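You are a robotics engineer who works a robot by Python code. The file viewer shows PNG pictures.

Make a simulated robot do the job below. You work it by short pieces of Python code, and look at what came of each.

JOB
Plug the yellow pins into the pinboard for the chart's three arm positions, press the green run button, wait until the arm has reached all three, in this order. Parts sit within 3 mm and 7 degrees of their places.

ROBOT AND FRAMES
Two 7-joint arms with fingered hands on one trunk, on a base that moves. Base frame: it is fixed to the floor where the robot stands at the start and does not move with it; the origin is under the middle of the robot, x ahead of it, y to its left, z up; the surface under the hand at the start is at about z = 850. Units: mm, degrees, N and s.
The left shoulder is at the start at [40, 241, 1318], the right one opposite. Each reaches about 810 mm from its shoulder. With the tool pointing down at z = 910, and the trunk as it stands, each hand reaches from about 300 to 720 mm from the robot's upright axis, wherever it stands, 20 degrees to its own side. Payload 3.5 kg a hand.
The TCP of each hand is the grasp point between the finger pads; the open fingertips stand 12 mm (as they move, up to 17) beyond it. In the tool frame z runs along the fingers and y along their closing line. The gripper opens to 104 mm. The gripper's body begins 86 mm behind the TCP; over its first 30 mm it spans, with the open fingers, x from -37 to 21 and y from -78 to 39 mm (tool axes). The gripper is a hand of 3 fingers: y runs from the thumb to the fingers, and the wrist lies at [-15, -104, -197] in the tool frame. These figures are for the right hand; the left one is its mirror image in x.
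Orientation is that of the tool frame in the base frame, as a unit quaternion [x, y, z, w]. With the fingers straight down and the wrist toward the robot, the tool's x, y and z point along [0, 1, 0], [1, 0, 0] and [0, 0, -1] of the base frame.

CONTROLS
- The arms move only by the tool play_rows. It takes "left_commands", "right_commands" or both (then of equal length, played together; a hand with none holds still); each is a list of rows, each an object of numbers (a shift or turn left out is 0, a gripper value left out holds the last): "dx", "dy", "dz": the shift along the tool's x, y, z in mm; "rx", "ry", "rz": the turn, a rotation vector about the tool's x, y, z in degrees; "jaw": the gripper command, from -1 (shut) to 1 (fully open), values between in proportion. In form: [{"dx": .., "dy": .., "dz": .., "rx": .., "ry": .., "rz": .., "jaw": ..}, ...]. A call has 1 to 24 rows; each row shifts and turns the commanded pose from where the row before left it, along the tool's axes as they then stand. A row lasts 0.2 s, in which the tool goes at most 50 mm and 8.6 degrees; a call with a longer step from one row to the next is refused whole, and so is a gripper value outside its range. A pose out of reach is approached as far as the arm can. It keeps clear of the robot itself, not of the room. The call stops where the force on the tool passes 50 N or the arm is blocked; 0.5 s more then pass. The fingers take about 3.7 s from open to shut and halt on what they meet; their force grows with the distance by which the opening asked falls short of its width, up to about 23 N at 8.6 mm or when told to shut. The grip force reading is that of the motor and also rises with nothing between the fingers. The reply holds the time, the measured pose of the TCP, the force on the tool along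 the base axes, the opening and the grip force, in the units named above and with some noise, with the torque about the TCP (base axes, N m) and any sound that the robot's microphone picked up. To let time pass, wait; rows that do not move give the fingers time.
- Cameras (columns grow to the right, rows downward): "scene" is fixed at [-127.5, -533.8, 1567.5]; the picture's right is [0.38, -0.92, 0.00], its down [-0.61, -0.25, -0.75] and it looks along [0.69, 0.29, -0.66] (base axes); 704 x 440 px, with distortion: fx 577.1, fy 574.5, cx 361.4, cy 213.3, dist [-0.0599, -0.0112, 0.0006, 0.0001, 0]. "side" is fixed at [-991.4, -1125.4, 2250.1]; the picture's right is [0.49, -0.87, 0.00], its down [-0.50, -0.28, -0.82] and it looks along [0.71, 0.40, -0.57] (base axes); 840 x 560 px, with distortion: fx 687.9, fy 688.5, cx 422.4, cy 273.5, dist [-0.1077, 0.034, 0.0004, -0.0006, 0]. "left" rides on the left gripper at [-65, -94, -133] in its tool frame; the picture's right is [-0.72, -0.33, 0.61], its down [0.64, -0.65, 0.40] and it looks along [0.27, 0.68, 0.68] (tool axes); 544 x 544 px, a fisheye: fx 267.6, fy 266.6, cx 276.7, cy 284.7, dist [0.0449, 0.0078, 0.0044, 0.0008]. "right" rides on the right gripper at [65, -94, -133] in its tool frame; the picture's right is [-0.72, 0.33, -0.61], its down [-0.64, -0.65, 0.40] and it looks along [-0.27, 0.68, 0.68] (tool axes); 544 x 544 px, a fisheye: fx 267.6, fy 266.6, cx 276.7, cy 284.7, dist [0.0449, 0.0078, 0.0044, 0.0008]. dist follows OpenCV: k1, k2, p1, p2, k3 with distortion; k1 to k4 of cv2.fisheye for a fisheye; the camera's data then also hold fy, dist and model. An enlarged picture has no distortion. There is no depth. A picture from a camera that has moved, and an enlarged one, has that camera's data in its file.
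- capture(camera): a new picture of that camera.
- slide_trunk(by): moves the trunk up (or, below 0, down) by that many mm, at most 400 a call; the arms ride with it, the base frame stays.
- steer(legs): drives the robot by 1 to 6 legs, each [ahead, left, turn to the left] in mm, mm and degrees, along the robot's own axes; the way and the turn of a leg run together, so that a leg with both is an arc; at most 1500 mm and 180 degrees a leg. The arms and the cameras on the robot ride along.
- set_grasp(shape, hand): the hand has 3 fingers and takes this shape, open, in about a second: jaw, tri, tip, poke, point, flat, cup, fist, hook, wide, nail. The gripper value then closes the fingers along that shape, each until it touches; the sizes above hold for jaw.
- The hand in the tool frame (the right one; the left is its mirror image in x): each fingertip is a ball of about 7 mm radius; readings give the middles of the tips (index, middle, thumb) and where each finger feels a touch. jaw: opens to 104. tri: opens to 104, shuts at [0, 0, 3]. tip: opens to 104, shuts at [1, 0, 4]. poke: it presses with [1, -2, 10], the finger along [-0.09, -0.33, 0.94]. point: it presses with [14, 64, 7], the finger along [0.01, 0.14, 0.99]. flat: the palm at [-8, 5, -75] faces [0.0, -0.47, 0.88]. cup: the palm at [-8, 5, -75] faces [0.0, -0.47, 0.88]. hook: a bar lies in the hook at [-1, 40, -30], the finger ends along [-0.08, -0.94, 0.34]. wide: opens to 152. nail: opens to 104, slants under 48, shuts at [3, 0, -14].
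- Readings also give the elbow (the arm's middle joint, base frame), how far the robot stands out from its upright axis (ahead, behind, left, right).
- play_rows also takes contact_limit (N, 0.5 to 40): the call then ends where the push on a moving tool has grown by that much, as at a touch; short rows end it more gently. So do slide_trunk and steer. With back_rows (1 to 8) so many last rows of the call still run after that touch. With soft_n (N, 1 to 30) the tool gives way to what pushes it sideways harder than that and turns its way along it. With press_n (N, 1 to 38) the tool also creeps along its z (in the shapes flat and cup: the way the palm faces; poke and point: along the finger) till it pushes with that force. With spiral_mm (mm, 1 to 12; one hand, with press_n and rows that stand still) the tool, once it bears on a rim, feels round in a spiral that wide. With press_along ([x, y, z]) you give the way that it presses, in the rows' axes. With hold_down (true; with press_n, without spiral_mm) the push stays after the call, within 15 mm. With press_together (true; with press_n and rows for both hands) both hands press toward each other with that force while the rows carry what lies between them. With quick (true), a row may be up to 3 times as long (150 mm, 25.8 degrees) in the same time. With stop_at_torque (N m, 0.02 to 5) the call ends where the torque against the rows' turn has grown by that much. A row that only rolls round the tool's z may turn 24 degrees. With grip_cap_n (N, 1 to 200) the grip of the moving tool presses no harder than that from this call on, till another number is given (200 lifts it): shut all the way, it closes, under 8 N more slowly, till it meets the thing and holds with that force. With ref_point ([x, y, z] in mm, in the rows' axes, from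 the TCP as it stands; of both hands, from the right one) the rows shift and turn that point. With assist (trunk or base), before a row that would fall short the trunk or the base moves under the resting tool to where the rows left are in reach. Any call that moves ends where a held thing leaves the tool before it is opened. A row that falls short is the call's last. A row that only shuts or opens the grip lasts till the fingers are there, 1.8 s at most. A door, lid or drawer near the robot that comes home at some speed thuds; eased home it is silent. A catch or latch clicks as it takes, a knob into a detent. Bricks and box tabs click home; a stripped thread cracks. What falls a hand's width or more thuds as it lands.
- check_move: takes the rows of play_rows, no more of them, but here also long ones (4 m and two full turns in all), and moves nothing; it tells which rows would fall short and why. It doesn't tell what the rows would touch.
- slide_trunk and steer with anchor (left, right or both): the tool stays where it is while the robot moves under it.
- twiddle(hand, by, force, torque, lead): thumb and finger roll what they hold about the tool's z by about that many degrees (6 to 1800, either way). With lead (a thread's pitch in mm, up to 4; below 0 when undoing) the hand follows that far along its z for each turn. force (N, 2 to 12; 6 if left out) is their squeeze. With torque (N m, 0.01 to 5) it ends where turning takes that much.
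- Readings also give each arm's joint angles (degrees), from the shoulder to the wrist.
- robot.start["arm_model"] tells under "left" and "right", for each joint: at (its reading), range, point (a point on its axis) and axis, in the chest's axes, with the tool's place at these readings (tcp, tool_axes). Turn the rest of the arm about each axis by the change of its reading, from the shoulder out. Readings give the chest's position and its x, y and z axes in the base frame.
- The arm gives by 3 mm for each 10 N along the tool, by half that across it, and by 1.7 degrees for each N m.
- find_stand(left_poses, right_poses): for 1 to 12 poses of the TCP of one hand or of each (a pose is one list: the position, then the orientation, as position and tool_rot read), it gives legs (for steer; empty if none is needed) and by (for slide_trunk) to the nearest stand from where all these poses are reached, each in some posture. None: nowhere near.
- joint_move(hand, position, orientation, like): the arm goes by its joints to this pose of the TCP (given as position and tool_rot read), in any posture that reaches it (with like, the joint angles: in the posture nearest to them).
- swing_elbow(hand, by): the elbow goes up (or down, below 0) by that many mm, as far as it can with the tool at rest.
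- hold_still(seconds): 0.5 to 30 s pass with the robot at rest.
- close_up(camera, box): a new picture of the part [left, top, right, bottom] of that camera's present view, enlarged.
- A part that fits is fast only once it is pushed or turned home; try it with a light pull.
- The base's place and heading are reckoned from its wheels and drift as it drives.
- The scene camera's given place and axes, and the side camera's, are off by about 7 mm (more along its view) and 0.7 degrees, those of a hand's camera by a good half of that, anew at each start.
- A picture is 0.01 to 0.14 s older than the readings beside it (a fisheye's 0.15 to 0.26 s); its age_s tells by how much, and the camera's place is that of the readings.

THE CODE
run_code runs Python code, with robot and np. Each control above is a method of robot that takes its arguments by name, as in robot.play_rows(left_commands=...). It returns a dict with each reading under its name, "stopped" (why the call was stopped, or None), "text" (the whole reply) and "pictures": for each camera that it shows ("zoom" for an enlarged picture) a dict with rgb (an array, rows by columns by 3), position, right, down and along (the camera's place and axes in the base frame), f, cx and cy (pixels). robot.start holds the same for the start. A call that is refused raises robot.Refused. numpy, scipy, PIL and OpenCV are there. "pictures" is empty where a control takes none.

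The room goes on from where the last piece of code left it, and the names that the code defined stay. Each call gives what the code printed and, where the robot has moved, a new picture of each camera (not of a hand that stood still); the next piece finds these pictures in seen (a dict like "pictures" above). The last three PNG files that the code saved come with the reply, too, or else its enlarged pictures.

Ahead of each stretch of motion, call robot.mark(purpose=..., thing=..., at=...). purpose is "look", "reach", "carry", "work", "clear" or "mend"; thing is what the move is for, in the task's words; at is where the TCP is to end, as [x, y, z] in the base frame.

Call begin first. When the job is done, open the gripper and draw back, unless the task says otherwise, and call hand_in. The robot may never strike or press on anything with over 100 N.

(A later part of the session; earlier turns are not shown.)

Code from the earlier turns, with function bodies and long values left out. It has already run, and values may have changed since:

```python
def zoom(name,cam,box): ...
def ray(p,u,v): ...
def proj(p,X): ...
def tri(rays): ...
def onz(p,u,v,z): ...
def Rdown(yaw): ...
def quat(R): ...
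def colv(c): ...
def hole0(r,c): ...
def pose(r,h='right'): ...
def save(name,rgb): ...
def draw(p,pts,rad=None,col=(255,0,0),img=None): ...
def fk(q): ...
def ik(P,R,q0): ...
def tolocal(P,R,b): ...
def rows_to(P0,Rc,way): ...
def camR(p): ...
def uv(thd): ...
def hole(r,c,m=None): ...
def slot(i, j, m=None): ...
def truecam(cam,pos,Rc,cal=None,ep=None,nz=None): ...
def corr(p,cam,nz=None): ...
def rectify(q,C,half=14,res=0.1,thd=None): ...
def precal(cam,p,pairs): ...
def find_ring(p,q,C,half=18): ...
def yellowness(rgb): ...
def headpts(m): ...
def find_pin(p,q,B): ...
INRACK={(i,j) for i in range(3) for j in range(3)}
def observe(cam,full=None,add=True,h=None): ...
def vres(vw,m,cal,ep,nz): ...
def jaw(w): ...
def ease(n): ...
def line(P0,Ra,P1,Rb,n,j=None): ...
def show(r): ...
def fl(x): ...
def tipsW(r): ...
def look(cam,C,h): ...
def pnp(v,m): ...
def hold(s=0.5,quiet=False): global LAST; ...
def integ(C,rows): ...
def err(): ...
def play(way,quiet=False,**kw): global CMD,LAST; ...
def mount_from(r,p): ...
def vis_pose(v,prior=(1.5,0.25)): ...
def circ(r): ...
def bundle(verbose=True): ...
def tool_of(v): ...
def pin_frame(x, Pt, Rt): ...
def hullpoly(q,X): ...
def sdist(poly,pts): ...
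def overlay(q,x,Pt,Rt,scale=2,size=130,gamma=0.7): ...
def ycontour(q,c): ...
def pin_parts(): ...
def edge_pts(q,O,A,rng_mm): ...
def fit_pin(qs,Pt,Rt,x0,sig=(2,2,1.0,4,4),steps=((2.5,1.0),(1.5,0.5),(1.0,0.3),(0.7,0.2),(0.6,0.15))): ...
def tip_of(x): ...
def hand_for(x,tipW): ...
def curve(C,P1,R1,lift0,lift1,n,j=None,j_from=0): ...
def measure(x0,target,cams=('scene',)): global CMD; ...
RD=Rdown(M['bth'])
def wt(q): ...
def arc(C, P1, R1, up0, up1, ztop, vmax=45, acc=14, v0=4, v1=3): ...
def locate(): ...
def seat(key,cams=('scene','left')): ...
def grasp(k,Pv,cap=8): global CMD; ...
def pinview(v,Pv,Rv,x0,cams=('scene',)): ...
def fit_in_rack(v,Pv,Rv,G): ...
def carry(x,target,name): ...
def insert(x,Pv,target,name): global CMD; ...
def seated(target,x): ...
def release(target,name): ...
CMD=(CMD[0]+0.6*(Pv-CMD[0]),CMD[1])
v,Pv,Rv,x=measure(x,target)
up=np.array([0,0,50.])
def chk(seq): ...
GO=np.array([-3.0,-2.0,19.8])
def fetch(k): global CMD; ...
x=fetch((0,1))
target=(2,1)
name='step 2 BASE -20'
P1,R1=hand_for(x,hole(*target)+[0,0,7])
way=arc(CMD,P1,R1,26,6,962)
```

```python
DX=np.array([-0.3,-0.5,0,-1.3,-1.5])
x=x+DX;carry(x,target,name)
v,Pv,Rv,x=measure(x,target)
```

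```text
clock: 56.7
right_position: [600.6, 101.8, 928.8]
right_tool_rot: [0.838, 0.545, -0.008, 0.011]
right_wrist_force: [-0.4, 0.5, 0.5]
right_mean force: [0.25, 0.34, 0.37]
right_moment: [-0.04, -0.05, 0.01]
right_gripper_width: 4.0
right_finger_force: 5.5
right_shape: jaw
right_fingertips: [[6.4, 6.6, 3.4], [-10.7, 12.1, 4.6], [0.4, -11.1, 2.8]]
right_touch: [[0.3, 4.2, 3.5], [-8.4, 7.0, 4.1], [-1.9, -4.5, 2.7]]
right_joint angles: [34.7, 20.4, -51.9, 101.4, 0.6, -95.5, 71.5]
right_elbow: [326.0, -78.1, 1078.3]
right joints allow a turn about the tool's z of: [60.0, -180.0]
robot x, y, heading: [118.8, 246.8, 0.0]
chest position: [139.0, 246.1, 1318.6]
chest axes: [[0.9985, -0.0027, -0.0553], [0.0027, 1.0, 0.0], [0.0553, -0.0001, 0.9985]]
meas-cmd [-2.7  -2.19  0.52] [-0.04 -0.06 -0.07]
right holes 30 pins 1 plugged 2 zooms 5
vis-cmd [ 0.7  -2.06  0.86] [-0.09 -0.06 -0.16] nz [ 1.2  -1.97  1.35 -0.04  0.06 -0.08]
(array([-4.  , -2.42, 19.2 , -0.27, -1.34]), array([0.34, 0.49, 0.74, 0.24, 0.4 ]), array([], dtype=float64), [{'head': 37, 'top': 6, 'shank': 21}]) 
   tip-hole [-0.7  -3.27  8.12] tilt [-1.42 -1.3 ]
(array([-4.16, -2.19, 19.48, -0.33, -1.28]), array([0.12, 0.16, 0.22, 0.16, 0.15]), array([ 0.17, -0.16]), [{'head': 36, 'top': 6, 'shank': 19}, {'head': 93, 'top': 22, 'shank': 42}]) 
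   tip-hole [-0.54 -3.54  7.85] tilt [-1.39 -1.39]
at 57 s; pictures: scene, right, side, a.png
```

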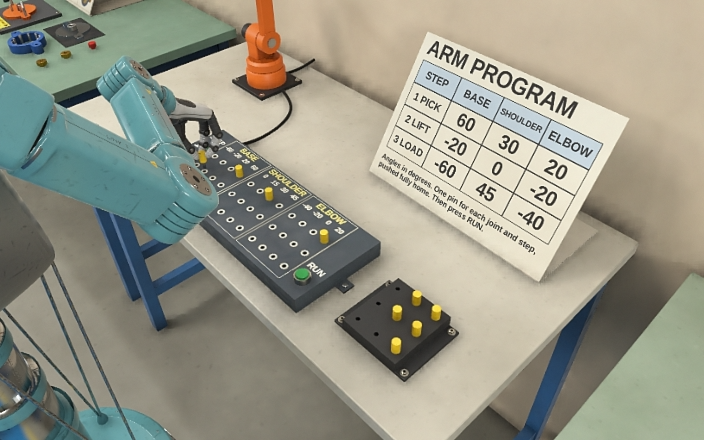

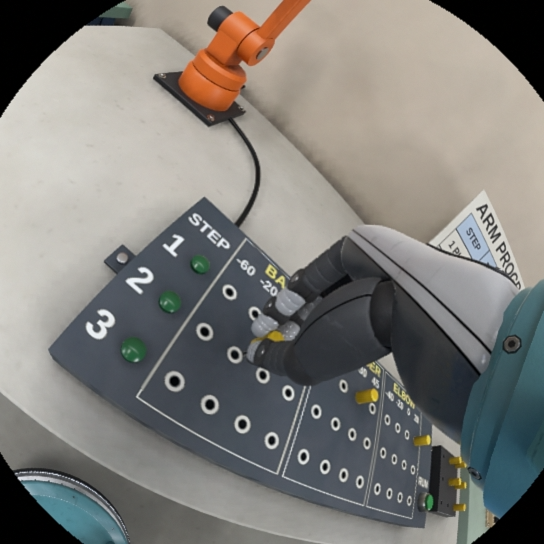

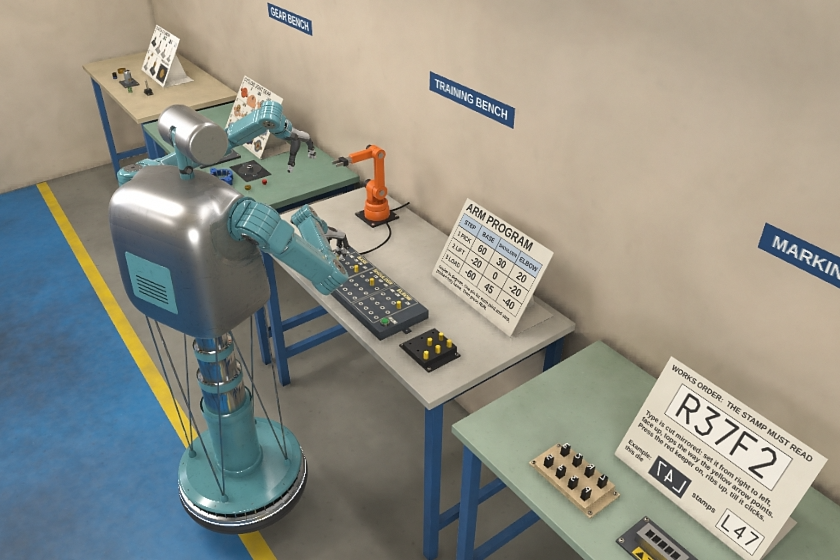

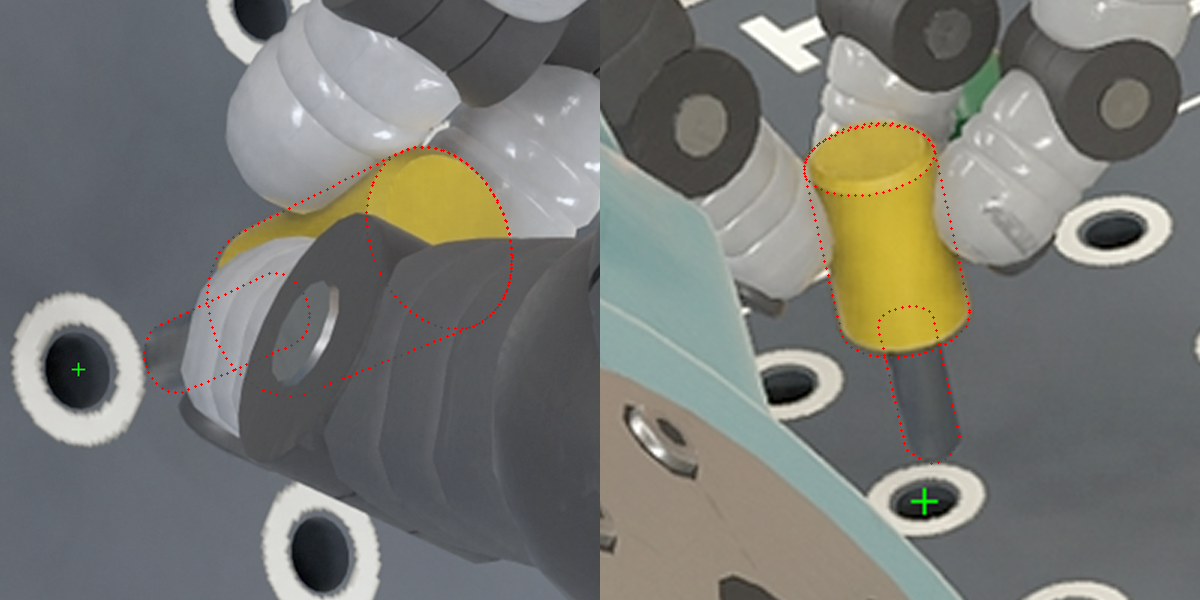

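```python
r=insert(x,Pv,target,name)
e=seated(target,x)
```

```text
clock: 58.9
right_position: [598.7, 103.1, 901.0]
right_tool_rot: [0.839, 0.544, 0.008, 0.007]
right_wrist_force: [0.5, -0.2, 2.0]
right_mean force: [0.72, -0.93, 2.05]
right_moment: [-0.01, -0.02, -0.02]
right_gripper_width: 5.7
right_finger_force: 7.9
right_shape: jaw
right_fingertips: [[5.3, 5.7, 4.0], [-10.7, 12.1, 4.6], [1.5, -10.1, 3.1]]
right_touch: [[1.8, 3.2, 3.7], [-6.8, 7.1, 4.2], [-0.8, -5.2, 3.0]]
right_joint angles: [31.9, 20.5, -52.5, 98.9, -1.7, -89.8, 73.9]
right_elbow: [311.8, -79.5, 1073.0]
right joints allow a turn about the tool's z of: [80.0, -170.0]
robot x, y, heading: [118.8, 246.7, 0.0]
chest position: [138.9, 246.0, 1318.6]
chest axes: [[0.9985, -0.0028, -0.0552], [0.0028, 1.0, 0.0001], [0.0552, -0.0002, 0.9985]]
meas-cmd [-4.92 -1.47  0.03] [ 0.04  0.1  -0.24]
right holes 27 pins 0 plugged 1 zooms 4
vis-cmd [-0.7   0.01  1.4 ] [ 0.06  0.08 -0.17] nz [ 0.81 -1.75  0.41  0.13  0.03 -0.01]
seat: head-hole [-0.46 -0.03 -0.8 ] tilt [ 0.01 -0.07] [-4.1  -1.9  19.19 -0.42 -1.14] (array([ 0.02, -0.08]), [{'head': 38, 'top': 6, 'shank': 0}, {'head': 92, 'top': 22, 'shank': 0}])
at 59 s; pictures: scene, right, side, a.png
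```

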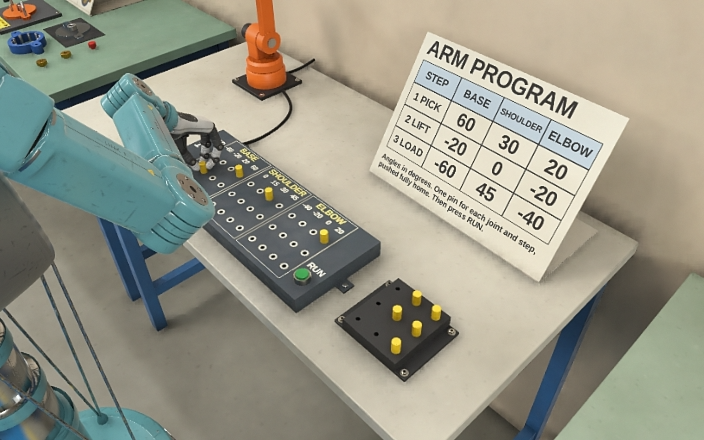

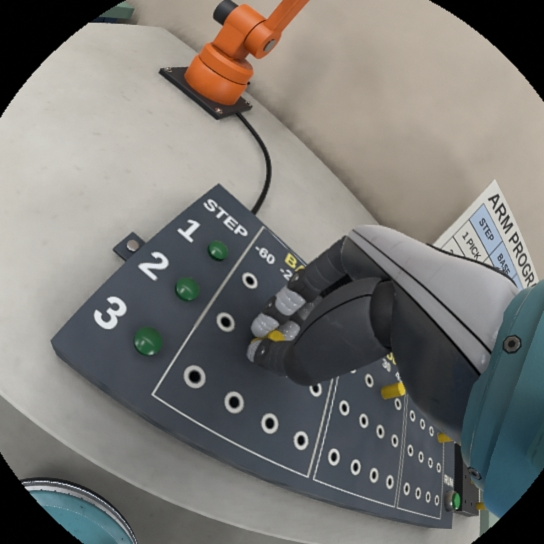

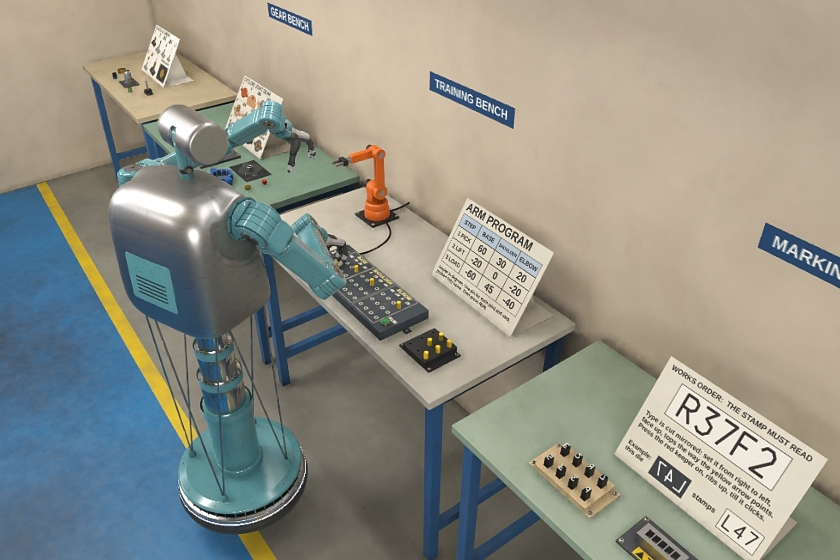

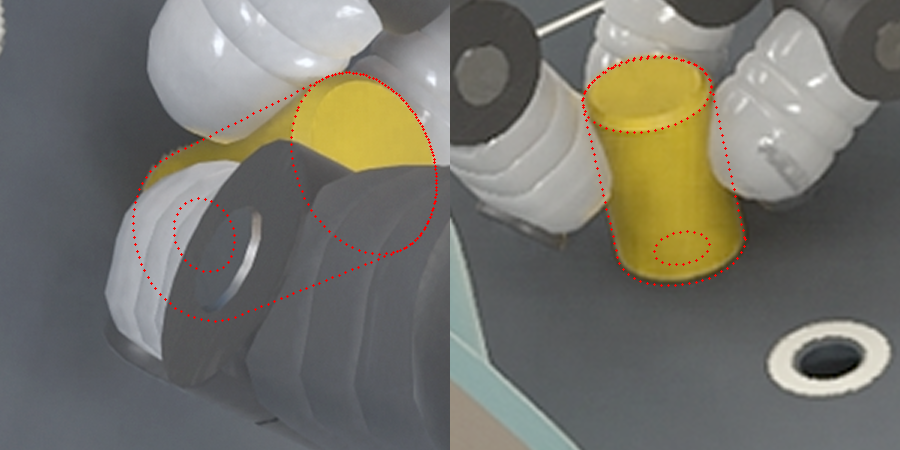

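```python
release(target,name)
def ok_path(k,t):
    s=slot(*k)-RD@GO;h=hole(*t)-RD@GO
    return robot.check_move(right_commands=rows_to(*CMD,[(p,RD) for p in [CMD[0]+up,s+up,s,s+up*1.3,h+up*1.2,h]]))['text'].startswith('every')
for k in sorted(INRACK): print(k,[ok_path(k,t) for t in [(2,4),(2,9),(3,0),(3,7),(3,8)]])
```

```text
released 60.2 27.5 None [-0.2, 0.2, -0.1] None
(0, 2) [True, True, True, True, True]
(1, 1) [True, True, True, True, True]
(1, 2) [True, True, True, True, True]
(2, 1) [True, True, True, True, True]
(2, 2) [True, True, True, True, True]
at 60 s; pictures: scene, right, side
```

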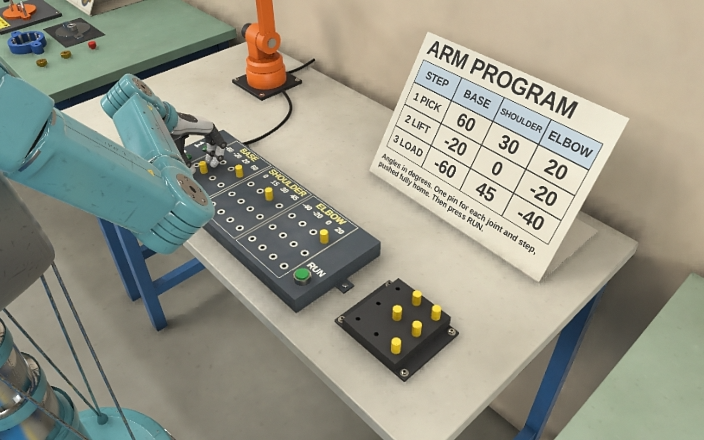

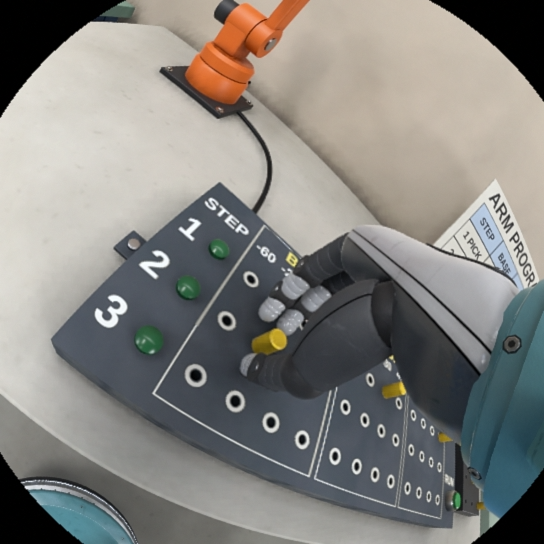

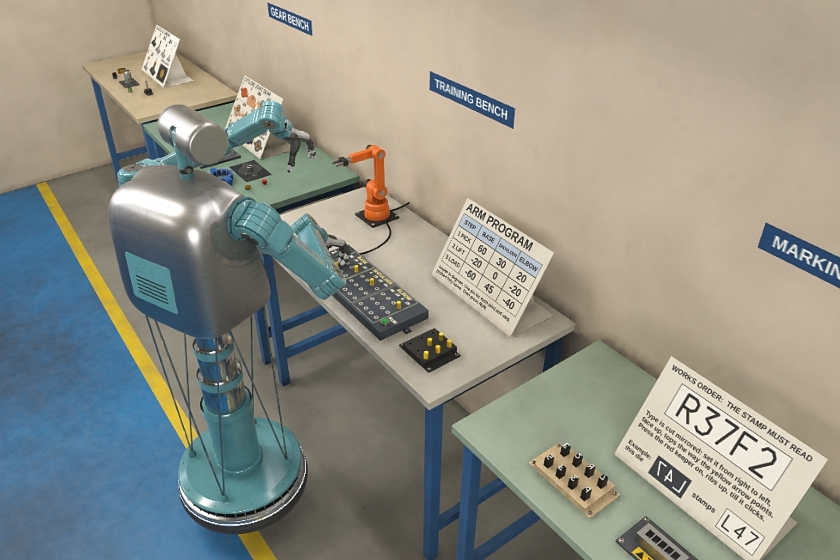

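```python
CMD=(CMD[0]+[-1.2,1.5,-0.8],CMD[1])
x=fetch((1,1))
target=(2,4);name='step 2 SHOULDER 0'
P1,R1=hand_for(x+DX,hole(*target)+[0,0,7]);way=arc(CMD,P1,R1,26,6,962);print(len(way),robot.check_move(right_commands=rows_to(*CMD,way))['text'])
```

```text
64.3 None [0.3, 0.2, 0.3] None
right holes 3 pins 2 plugged 1 zooms 2
vis-cmd [-1.65 -1.01 -0.11] [0.15 0.11 0.1 ] nz [ 0.19 -1.37  1.32  0.29 -0.    0.01]
pin in tool [-1.4 -0.8 19.7]
clock: 66.7
right_position: [409.5, -375.5, 895.5]
right_tool_rot: [0.838, 0.546, -0.001, 0.002]
right_wrist_force: [-0.8, -0.5, -0.6]
right_mean force: [0.02, 0.21, 0.32]
right_moment: [0.01, 0.02, 0.02]
right_gripper_width: 5.1
right_finger_force: 5.3
right_shape: jaw
right_fingertips: [[6.4, 7.6, 4.1], [-11.1, 9.6, 4.0], [0.5, -11.0, 3.3]]
right_touch: [[2.1, 4.4, 3.6], [-8.1, 5.3, 4.5], [-0.6, -5.3, 3.0]]
right_joint angles: [15.8, 96.8, -71.7, 92.2, -17.4, -10.4, 129.3]
right_elbow: [163.7, -296.9, 1323.6]
right joints allow a turn about the tool's z of: [170.0, 0.0]
robot x, y, heading: [118.8, 246.8, 0.0]
chest position: [138.9, 246.1, 1318.7]
chest axes: [[0.9985, -0.0027, -0.0552], [0.0027, 1.0, 0.0], [0.0552, -0.0002, 0.9985]]
meas-cmd [-2.33 -1.13 -0.06] [-0.25 -0.03  0.02]
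right holes 3 pins 1 plugged 1 zooms 3
vis-cmd [-0.2   0.36 -0.28] [-0.16  0.01  0.08] nz [ 0.18  0.06  0.32 -0.06  0.    0.02]
pin in tool [-3.2 -1.7 19.5]
in rack [-3.02 -1.86 19.46  0.89 -1.21] (array([-0.01, -0.13]), [{'head': 41, 'top': 5, 'shank': 0}, {'head': 84, 'top': 19, 'shank': 0}])
16 every row is in reach
right fingertips at the last pose, as now bent (base frame): [[571.0, 15.0, 925.0], [566.0, -1.0, 925.0], [552.0, 18.0, 925.0]]
at 67 s; pictures: scene, right, side, b.png
```

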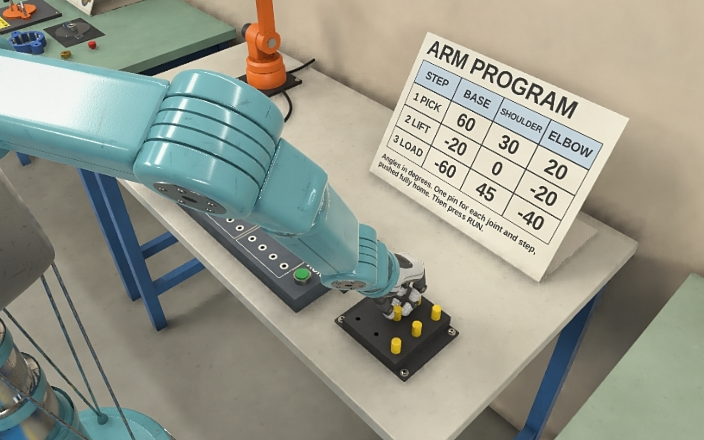

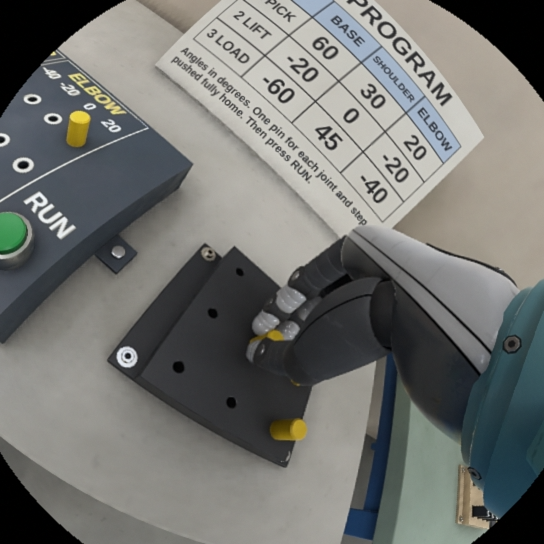

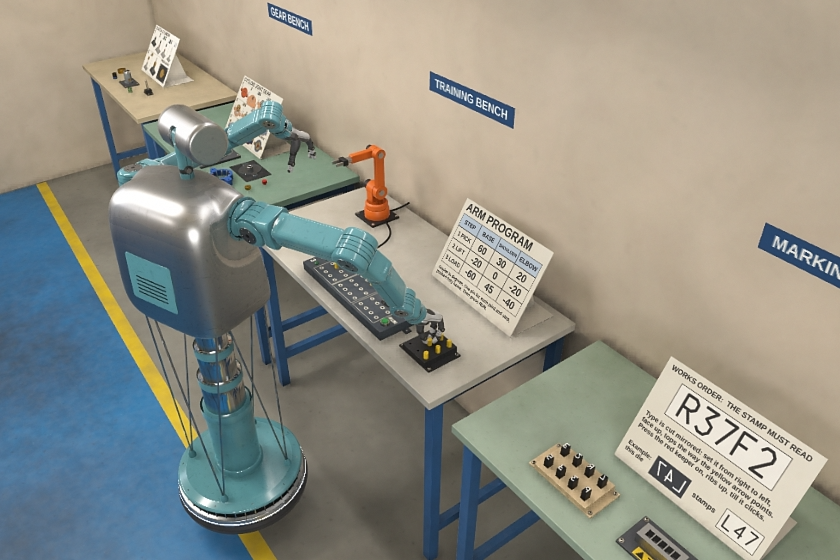

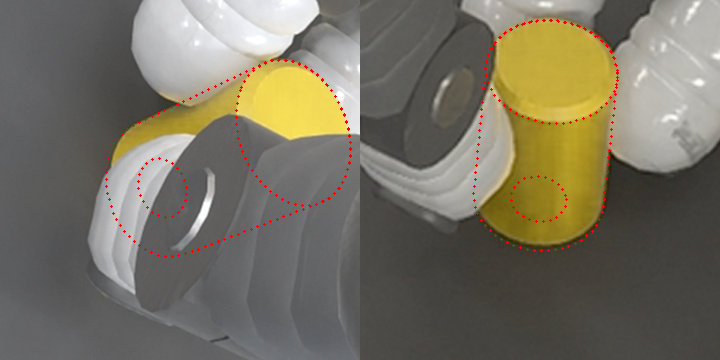

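```python
def measure2(x0,target):
    v,Pv,Rv=locate()
    p,_=look('right',Pv-[0,0,15],45);qs=[corr(p,'right',v['nz']),look('scene',Pv-[0,0,15],37)[1]]
    r1=fit_pin(qs[:1],Pv,Rv,x0);res=fit_pin(qs,Pv,Rv,r1[0],steps=((1.5,0.5),(1.0,0.3),(0.7,0.2),(0.6,0.15)))
    with np.printoptions(precision=2):
        O,A=pin_frame(res[0],Pv,Rv);print(res[0],res[2:],'\n   tip-hole',Pv+Rv@tip_of(res[0])-hole(*target),'tilt',np.degrees(A[:2,2]),'1-view diff',tip_of(r1[0])-tip_of(res[0]))
    ims=[]
    for i,q in enumerate(qs):
        q2=dict(q);q2['rgb']=draw(q,[hole(*target)],col=(0,255,0));ims.append(overlay(q2,res[0],Pv,Rv,*((1.1,200) if i==0 else(2.2,100))))
    save('c.png',np.hstack(ims))
    c=res[3]
    good=c[0]['head']>20 and c[0]['shank']>12 and c[1]['head']>40 and c[1]['shank']>20 and np.abs(res[2]).max()<0.35 and np.linalg.norm(tip_of(r1[0])-tip_of(res[0]))<1.2 and len(v['h'])>10
    return Pv,res[0],good
def place(x,target,name):
    carry(x,target,name)
    Pv,x,good=measure2(x,target);print('good',good)
    if good: insert(x,Pv,target,name);seated(target,x)
    return Pv,x
Pv,x=place(x+DX*0.5,target,name)
```

```text
clock: 70.5
right_position: [561.8, 11.1, 928.8]
right_tool_rot: [0.839, 0.544, 0.008, 0.012]
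right_wrist_force: [-0.1, -0.4, -0.2]
right_mean force: [-0.22, -0.17, -0.03]
right_moment: [-0.02, 0.0, -0.01]
right_gripper_width: 4.7
right_finger_force: 5.4
right_shape: jaw
right_fingertips: [[6.1, 6.4, 3.8], [-11.1, 9.6, 4.0], [1.8, -10.4, 2.2]]
right_touch: [[2.3, 5.0, 3.5], [-7.9, 6.5, 3.7], [-0.7, -5.2, 2.3]]
right_joint angles: [21.1, 34.6, -40.4, 116.0, 2.4, -90.2, 67.8]
right_elbow: [255.8, -152.1, 1076.3]
right joints allow a turn about the tool's z of: [60.0, -240.0]
robot x, y, heading: [118.8, 246.8, 0.0]
chest position: [139.0, 246.1, 1318.6]
chest axes: [[0.9985, -0.0027, -0.0553], [0.0027, 1.0, 0.0], [0.0553, -0.0001, 0.9985]]
meas-cmd [-1.63 -3.31  0.37] [ 0.36  0.18 -0.23]
right holes 29 pins 2 plugged 3 zooms 6
vis-cmd [ 1.45 -1.23  0.77] [ 0.21  0.2  -0.09] nz [ 0.08 -1.55  1.32 -0.07  0.12  0.01]
[-3.12 -1.95 19.25  1.9  -1.67] (array([ 0.19, -0.3 ]), [{'head': 35, 'top': 5, 'shank': 22}, {'head': 92, 'top': 22, 'shank': 36}]) 
   tip-hole [ 1.77 -0.67  8.  ] tilt [0.74 1.61] 1-view diff [-0.01  0.01 -0.02]
good True
clock: 72.6
right_position: [560.4, 13.0, 901.8]
right_tool_rot: [0.839, 0.544, -0.004, 0.017]
right_wrist_force: [-0.1, -1.0, 2.8]
right_mean force: [-0.38, -0.29, 2.32]
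right_moment: [-0.01, -0.02, -0.01]
right_gripper_width: 4.8
right_finger_force: 8.3
right_shape: jaw
right_fingertips: [[6.1, 6.4, 3.8], [-11.1, 9.6, 4.0], [1.8, -10.4, 2.2]]
right_touch: [[2.6, 5.4, 4.1], [-7.7, 7.4, 3.8], [-1.0, -4.8, 3.0]]
right_joint angles: [20.7, 33.6, -43.2, 111.6, 0.0, -87.4, 69.2]
right_elbow: [260.4, -144.4, 1074.9]
right joints allow a turn about the tool's z of: [70.0, -240.0]
robot x, y, heading: [118.8, 246.8, 0.0]
chest position: [138.8, 246.1, 1318.8]
chest axes: [[0.9985, -0.0028, -0.055], [0.0028, 1.0, 0.0], [0.055, -0.0001, 0.9985]]
meas-cmd [-3.18 -1.9   1.2 ] [ 0.53  0.08 -0.2 ]
right holes 26 pins 2 plugged 3 zooms 6
vis-cmd [0.13 0.24 1.35] [ 0.36 -0.02 -0.07] nz [ 0.4  -2.74  0.16  0.06 -0.01 -0.07]
seat: head-hole [-0.02  0.42 -0.66] tilt [-0.31  0.2 ] [-3.15 -2.1  18.74  1.62 -1.91] (array([-0.03, -0.01]), [{'head': 35, 'top': 5, 'shank': 0}, {'head': 89, 'top': 21, 'shank': 0}])
at 73 s; pictures: scene, right, side, c.png, a.png
```

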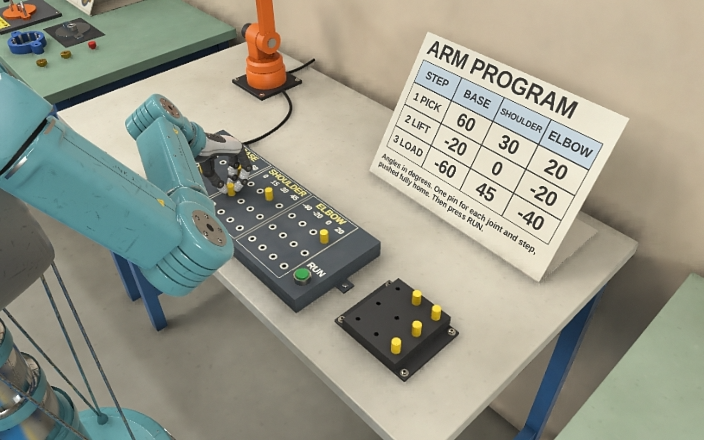

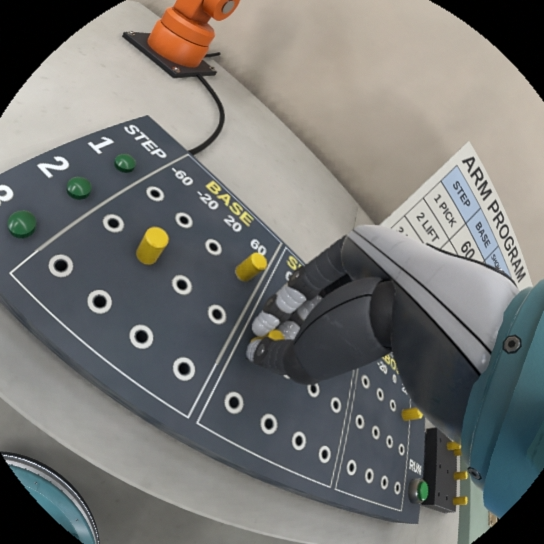

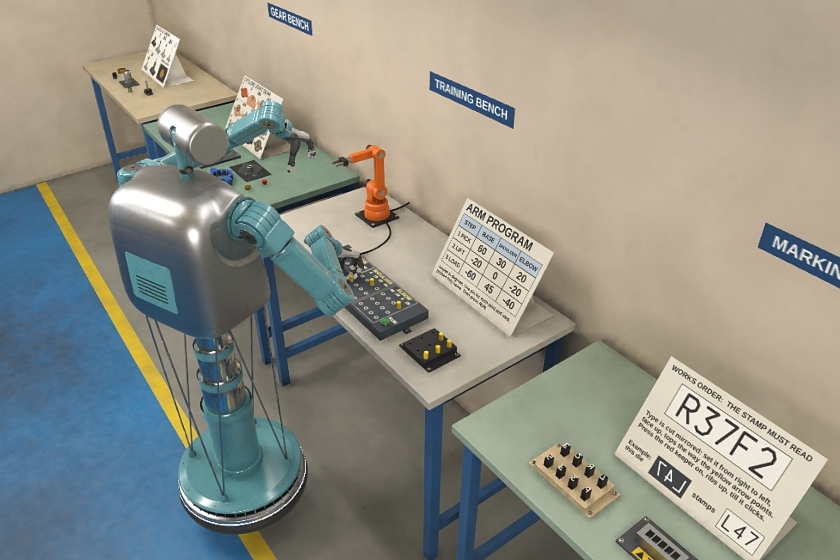

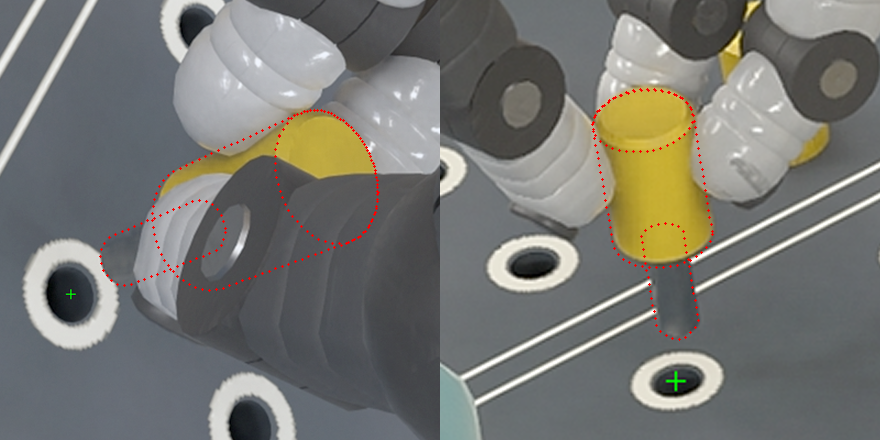

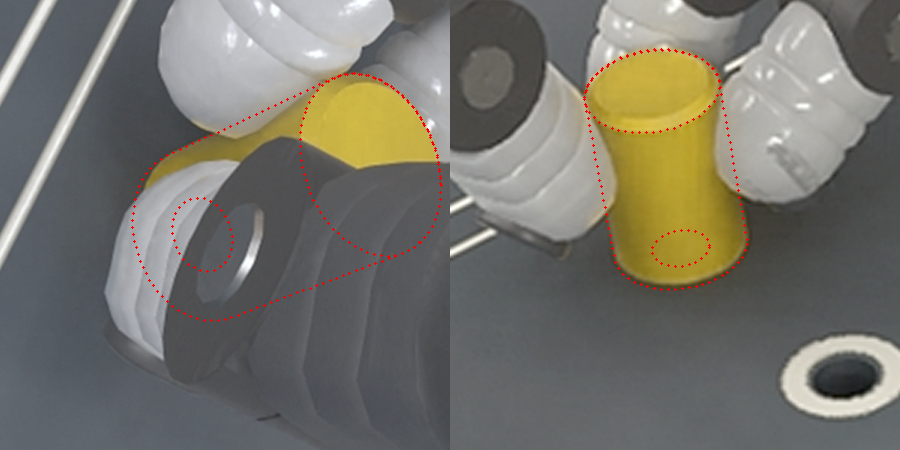

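```python
release(target,name)
CMD=(CMD[0]+[-1.6,1.0,-0.8],CMD[1])
x=fetch((2,1))
target=(2,9);name='step 2 ELBOW -20'
def precheck(x,target,nxt=None):
    P1,R1=hand_for(x+DX*0.5,hole(*target)+[0,0,7]);way=arc(CMD,P1,R1,26,6,962)+[(P1-[0,0,28],R1)]
    print(len(way),robot.check_move(right_commands=rows_to(*CMD,way))['text'].split('\n')[0])
    print(' on to far left:',robot.check_move(right_commands=rows_to(*CMD,way+[(P1+up,R1),(hole(3,0)+up,R1)]))['text'].split('\n')[0])
precheck(x,target)
```

```text
released 74.0 26.9 None [0.5, 0.8, 0.9] None
77.8 None [-1.2, 0.5, -0.4] None
right holes 0 pins 3 plugged 1 zooms 3
vis-cmd [-0.62 -0.16  0.03] [ 0.14 -0.09 -0.3 ] nz [-0.26 -0.7   1.73 -0.02  0.14 -0.01]
pin in tool [-2.7 -1.5 19.8]
clock: 79.7
right_position: [447.9, -392.9, 895.0]
right_tool_rot: [0.839, 0.544, 0.002, 0.0]
right_wrist_force: [-0.5, -0.3, 0.7]
right_mean force: [0.08, -0.2, 0.06]
right_moment: [-0.03, -0.03, 0.04]
right_gripper_width: 4.6
right_finger_force: 6.3
right_shape: jaw
right_fingertips: [[6.5, 7.4, 3.9], [-11.0, 10.2, 3.6], [0.8, -11.2, 3.4]]
right_touch: [[2.0, 4.0, 4.4], [-7.3, 6.4, 4.1], [-1.1, -6.3, 3.0]]
right_joint angles: [-30.9, 93.4, -19.9, 83.0, 19.2, -6.1, 93.3]
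right_elbow: [182.1, -296.3, 1309.1]
right joints allow a turn about the tool's z of: [140.0, -20.0]
robot x, y, heading: [118.8, 246.8, 0.0]
chest position: [138.9, 246.2, 1319.0]
chest axes: [[0.9985, -0.0027, -0.0551], [0.0027, 1.0, 0.0], [0.0551, -0.0001, 0.9985]]
meas-cmd [-4.14 -0.78 -0.56] [ 0.13 -0.19 -0.23]
right holes 0 pins 2 plugged 1 zooms 2
vis-cmd [-0.35  0.24  0.18] [ 0.15 -0.21 -0.29] nz [-0.28 -0.52  1.78 -0.02  0.05  0.03]
pin in tool [-3.2 -1.6 20. ]
in rack [-2.67 -1.63 19.79  0.55  1.14] (array([-0.25,  0.13]), [{'head': 49, 'top': 6, 'shank': 0}, {'head': 77, 'top': 18, 'shank': 0}])
14 every row is in reach
 on to far left: every row is in reach
at 80 s; pictures: scene, right, side, b.png
```

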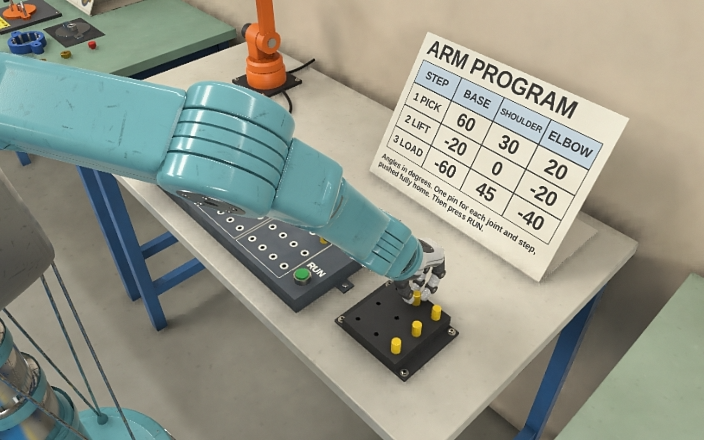

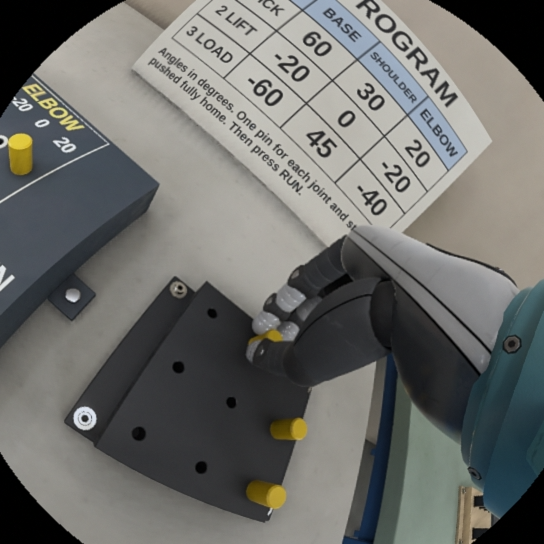

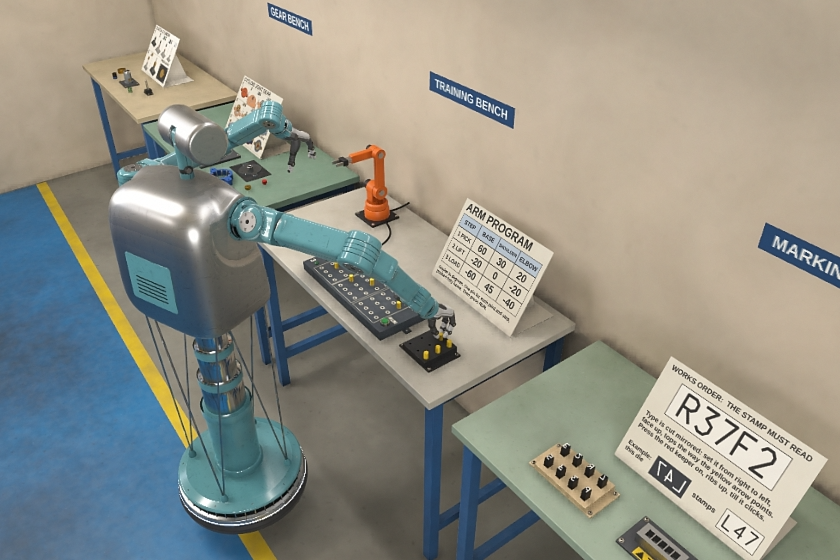

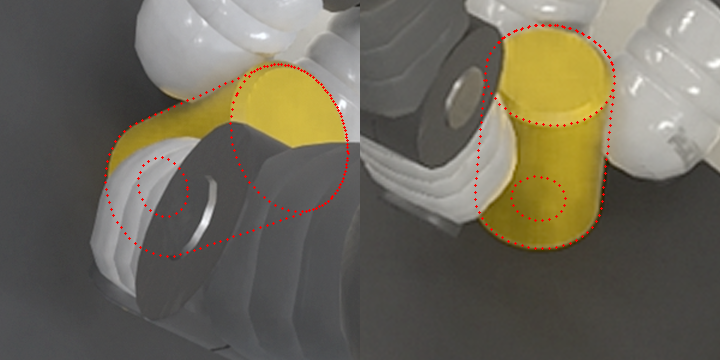

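```python
Pv,x=place(x+DX*0.5,target,name)
```

```text
clock: 83.1
right_position: [498.5, -132.9, 930.2]
right_tool_rot: [0.838, 0.546, -0.001, -0.004]
right_wrist_force: [0.2, 0.1, -1.2]
right_mean force: [0.16, 0.03, -0.25]
right_moment: [-0.03, -0.01, 0.02]
right_gripper_width: 2.0
right_finger_force: 6.3
right_shape: jaw
right_fingertips: [[6.5, 7.4, 3.9], [-12.5, 10.0, 4.6], [-0.2, -11.3, 4.1]]
right_touch: [[2.4, 4.4, 4.0], [-8.2, 5.7, 4.7], [-1.1, -6.1, 3.7]]
right_joint angles: [-3.0, 63.1, -20.7, 123.2, 18.4, -69.0, 70.7]
right_elbow: [171.6, -258.2, 1173.0]
right joints allow a turn about the tool's z of: [50.0, -40.0]
robot x, y, heading: [118.8, 246.8, 0.0]
chest position: [138.3, 245.5, 1319.4]
chest axes: [[0.9985, -0.0027, -0.054], [0.0027, 1.0, 0.0], [0.054, -0.0001, 0.9985]]
meas-cmd [-1.41 -2.22  1.51] [0.07 0.03 0.02]
right holes 24 pins 3 plugged 3 zooms 7
vis-cmd [ 2.04 -1.08  1.27] [ 0.02 -0.03  0.05] nz [ 1.07 -1.13  1.03 -0.02  0.03 -0.01]
[-2.66 -1.94 20.37  0.96  0.25] (array([-0.06,  0.01]), [{'head': 45, 'top': 4, 'shank': 20}, {'head': 88, 'top': 19, 'shank': 36}]) 
   tip-hole [ 2.16 -0.57  7.69] tilt [0.33 1.05] 1-view diff [ 0.07 -0.1  -0.22]
good True
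clock: 85.2
right_position: [497.1, -129.9, 902.2]
right_tool_rot: [0.838, 0.546, -0.008, 0.003]
right_wrist_force: [0.4, 0.6, 4.2]
right_mean force: [0.02, 0.0, 4.83]
right_moment: [-0.02, 0.01, 0.0]
right_gripper_width: 4.8
right_finger_force: 7.8
right_shape: jaw
right_fingertips: [[5.5, 7.4, 2.9], [-10.5, 9.5, 3.5], [0.1, -10.8, 3.0]]
right_touch: [[1.7, 4.2, 5.2], [-8.0, 5.9, 3.4], [-2.3, -6.2, 2.8]]
right_joint angles: [-3.0, 59.4, -23.3, 119.6, 13.7, -67.5, 70.0]
right_elbow: [164.9, -247.9, 1155.9]
right joints allow a turn about the tool's z of: [60.0, -50.0]
robot x, y, heading: [118.8, 246.8, 0.0]
chest position: [138.0, 245.9, 1319.5]
chest axes: [[0.9985, -0.0027, -0.0538], [0.0027, 1.0, -0.0003], [0.0538, 0.0002, 0.9986]]
meas-cmd [-2.91  0.59  0.47] [-0.01 -0.03  0.02]
right holes 20 pins 2 plugged 3 zooms 6
vis-cmd [-0.02  0.55  0.67] [ 0.04 -0.06  0.11] nz [ 0.93 -1.82  1.01  0.02  0.04  0.04]
seat: head-hole [-0.11  0.35 -0.74] tilt [0.13 0.04] [-2.91 -1.96 19.29  0.99  0.31] (array([-0.05, -0.05]), [{'head': 46, 'top': 6, 'shank': 0}, {'head': 84, 'top': 19, 'shank': 0}])
at 85 s; pictures: scene, right, side, c.png, a.png
```

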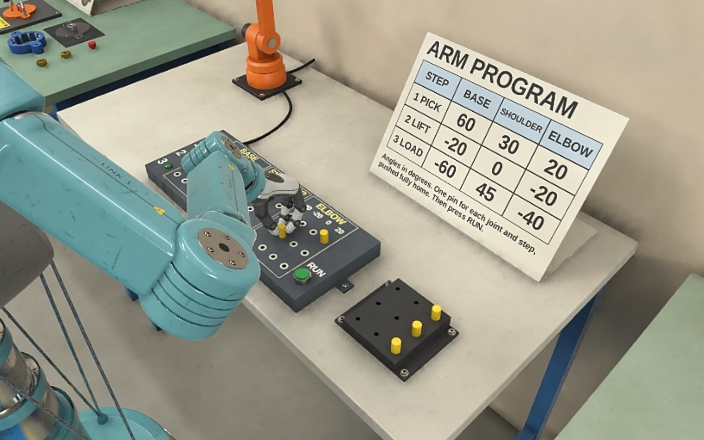

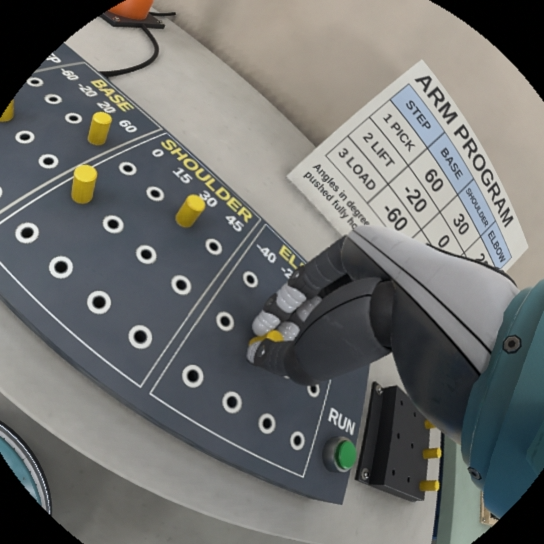

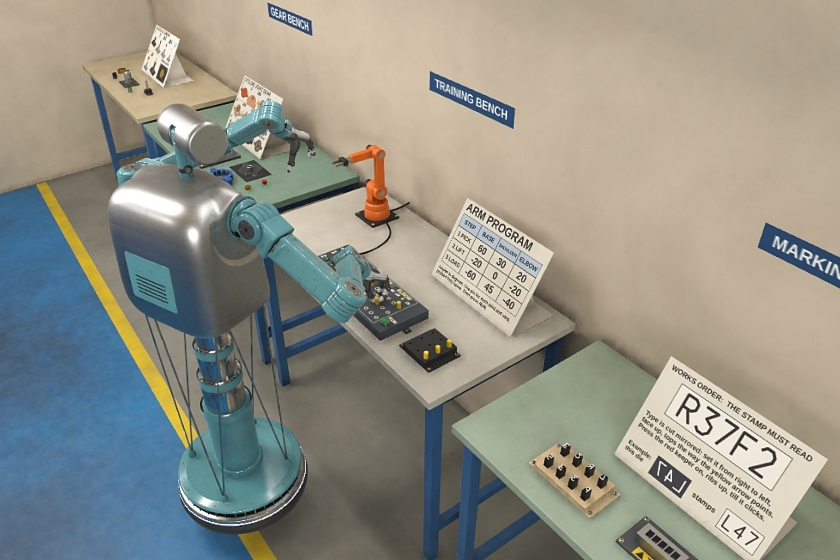

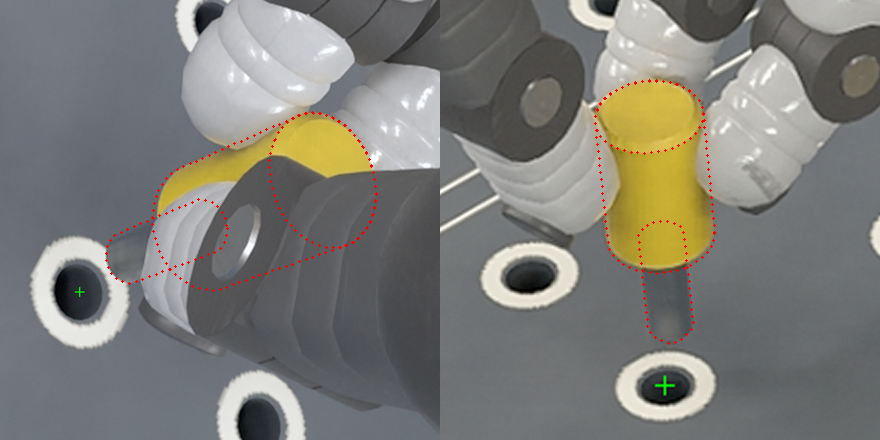

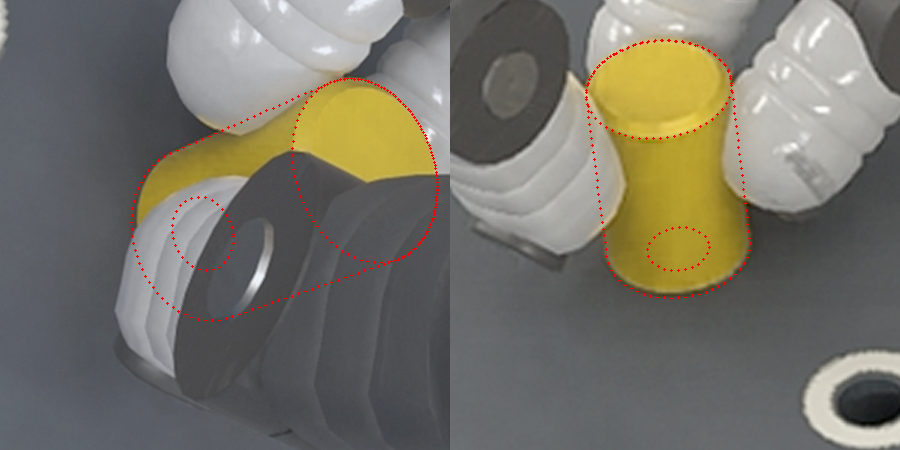

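```python
release(target,name)
CMD=(CMD[0]+[-2.0,0.9,-0.8],CMD[1])
x=fetch((0,2))
target=(3,0);name='step 3 BASE -60'
precheck(x,target)
```

```text
released 87.2 27.6 None [0.4, -0.4, -0.2] None
90.7 None [-0.3, 0.8, 0.6] None
right holes 2 pins 1 plugged 1 zooms 2
vis-cmd [-0.41  0.87  0.45] [ 0.03  0.13 -0.04] nz [ 0.87 -0.05  0.89 -0.11 -0.01 -0.03]
pin in tool [-3.6 -1.2 20.3]
clock: 92.7
right_position: [351.0, -395.0, 894.5]
right_tool_rot: [0.838, 0.546, 0.0, -0.001]
right_wrist_force: [0.4, 0.4, 0.3]
right_mean force: [-0.1, 0.05, 0.29]
right_moment: [0.0, 0.0, -0.01]
right_gripper_width: 5.8
right_finger_force: 5.0
right_shape: jaw
right_fingertips: [[6.1, 5.1, 2.8], [-11.8, 12.8, 3.9], [-0.1, -8.5, 3.6]]
right_touch: [[1.2, 4.6, 3.0], [-7.5, 8.7, 3.7], [-3.4, -3.6, 2.6]]
right_joint angles: [48.8, 101.0, -108.3, 91.9, -55.2, -8.9, 162.5]
right_elbow: [130.6, -296.8, 1333.7]
right joints allow a turn about the tool's z of: [0.0, 0.0]
robot x, y, heading: [118.8, 246.8, 0.0]
chest position: [138.3, 245.6, 1319.0]
chest axes: [[0.9985, -0.0027, -0.0542], [0.0027, 1.0, -0.0001], [0.0542, -0.0001, 0.9985]]
meas-cmd [-4.48 -1.83 -1.06] [0.1  0.06 0.02]
right holes 2 pins 0 plugged 1 zooms 2
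vis-cmd [-0.85  0.85 -0.32] [ 0.1   0.15 -0.05] nz [ 0.7  -0.45  0.07 -0.03 -0.01 -0.05]
pin in tool [-3.4 -0.8 19.5]
in rack [-4.   -0.2  19.52  4.26  0.24] (array([ 0.29, -0.39]), [{'head': 20, 'top': 4, 'shank': 0}, {'head': 90, 'top': 20, 'shank': 0}])
21 every row is in reach
 on to far left: every row is in reach
at 93 s; pictures: scene, right, side, b.png
```

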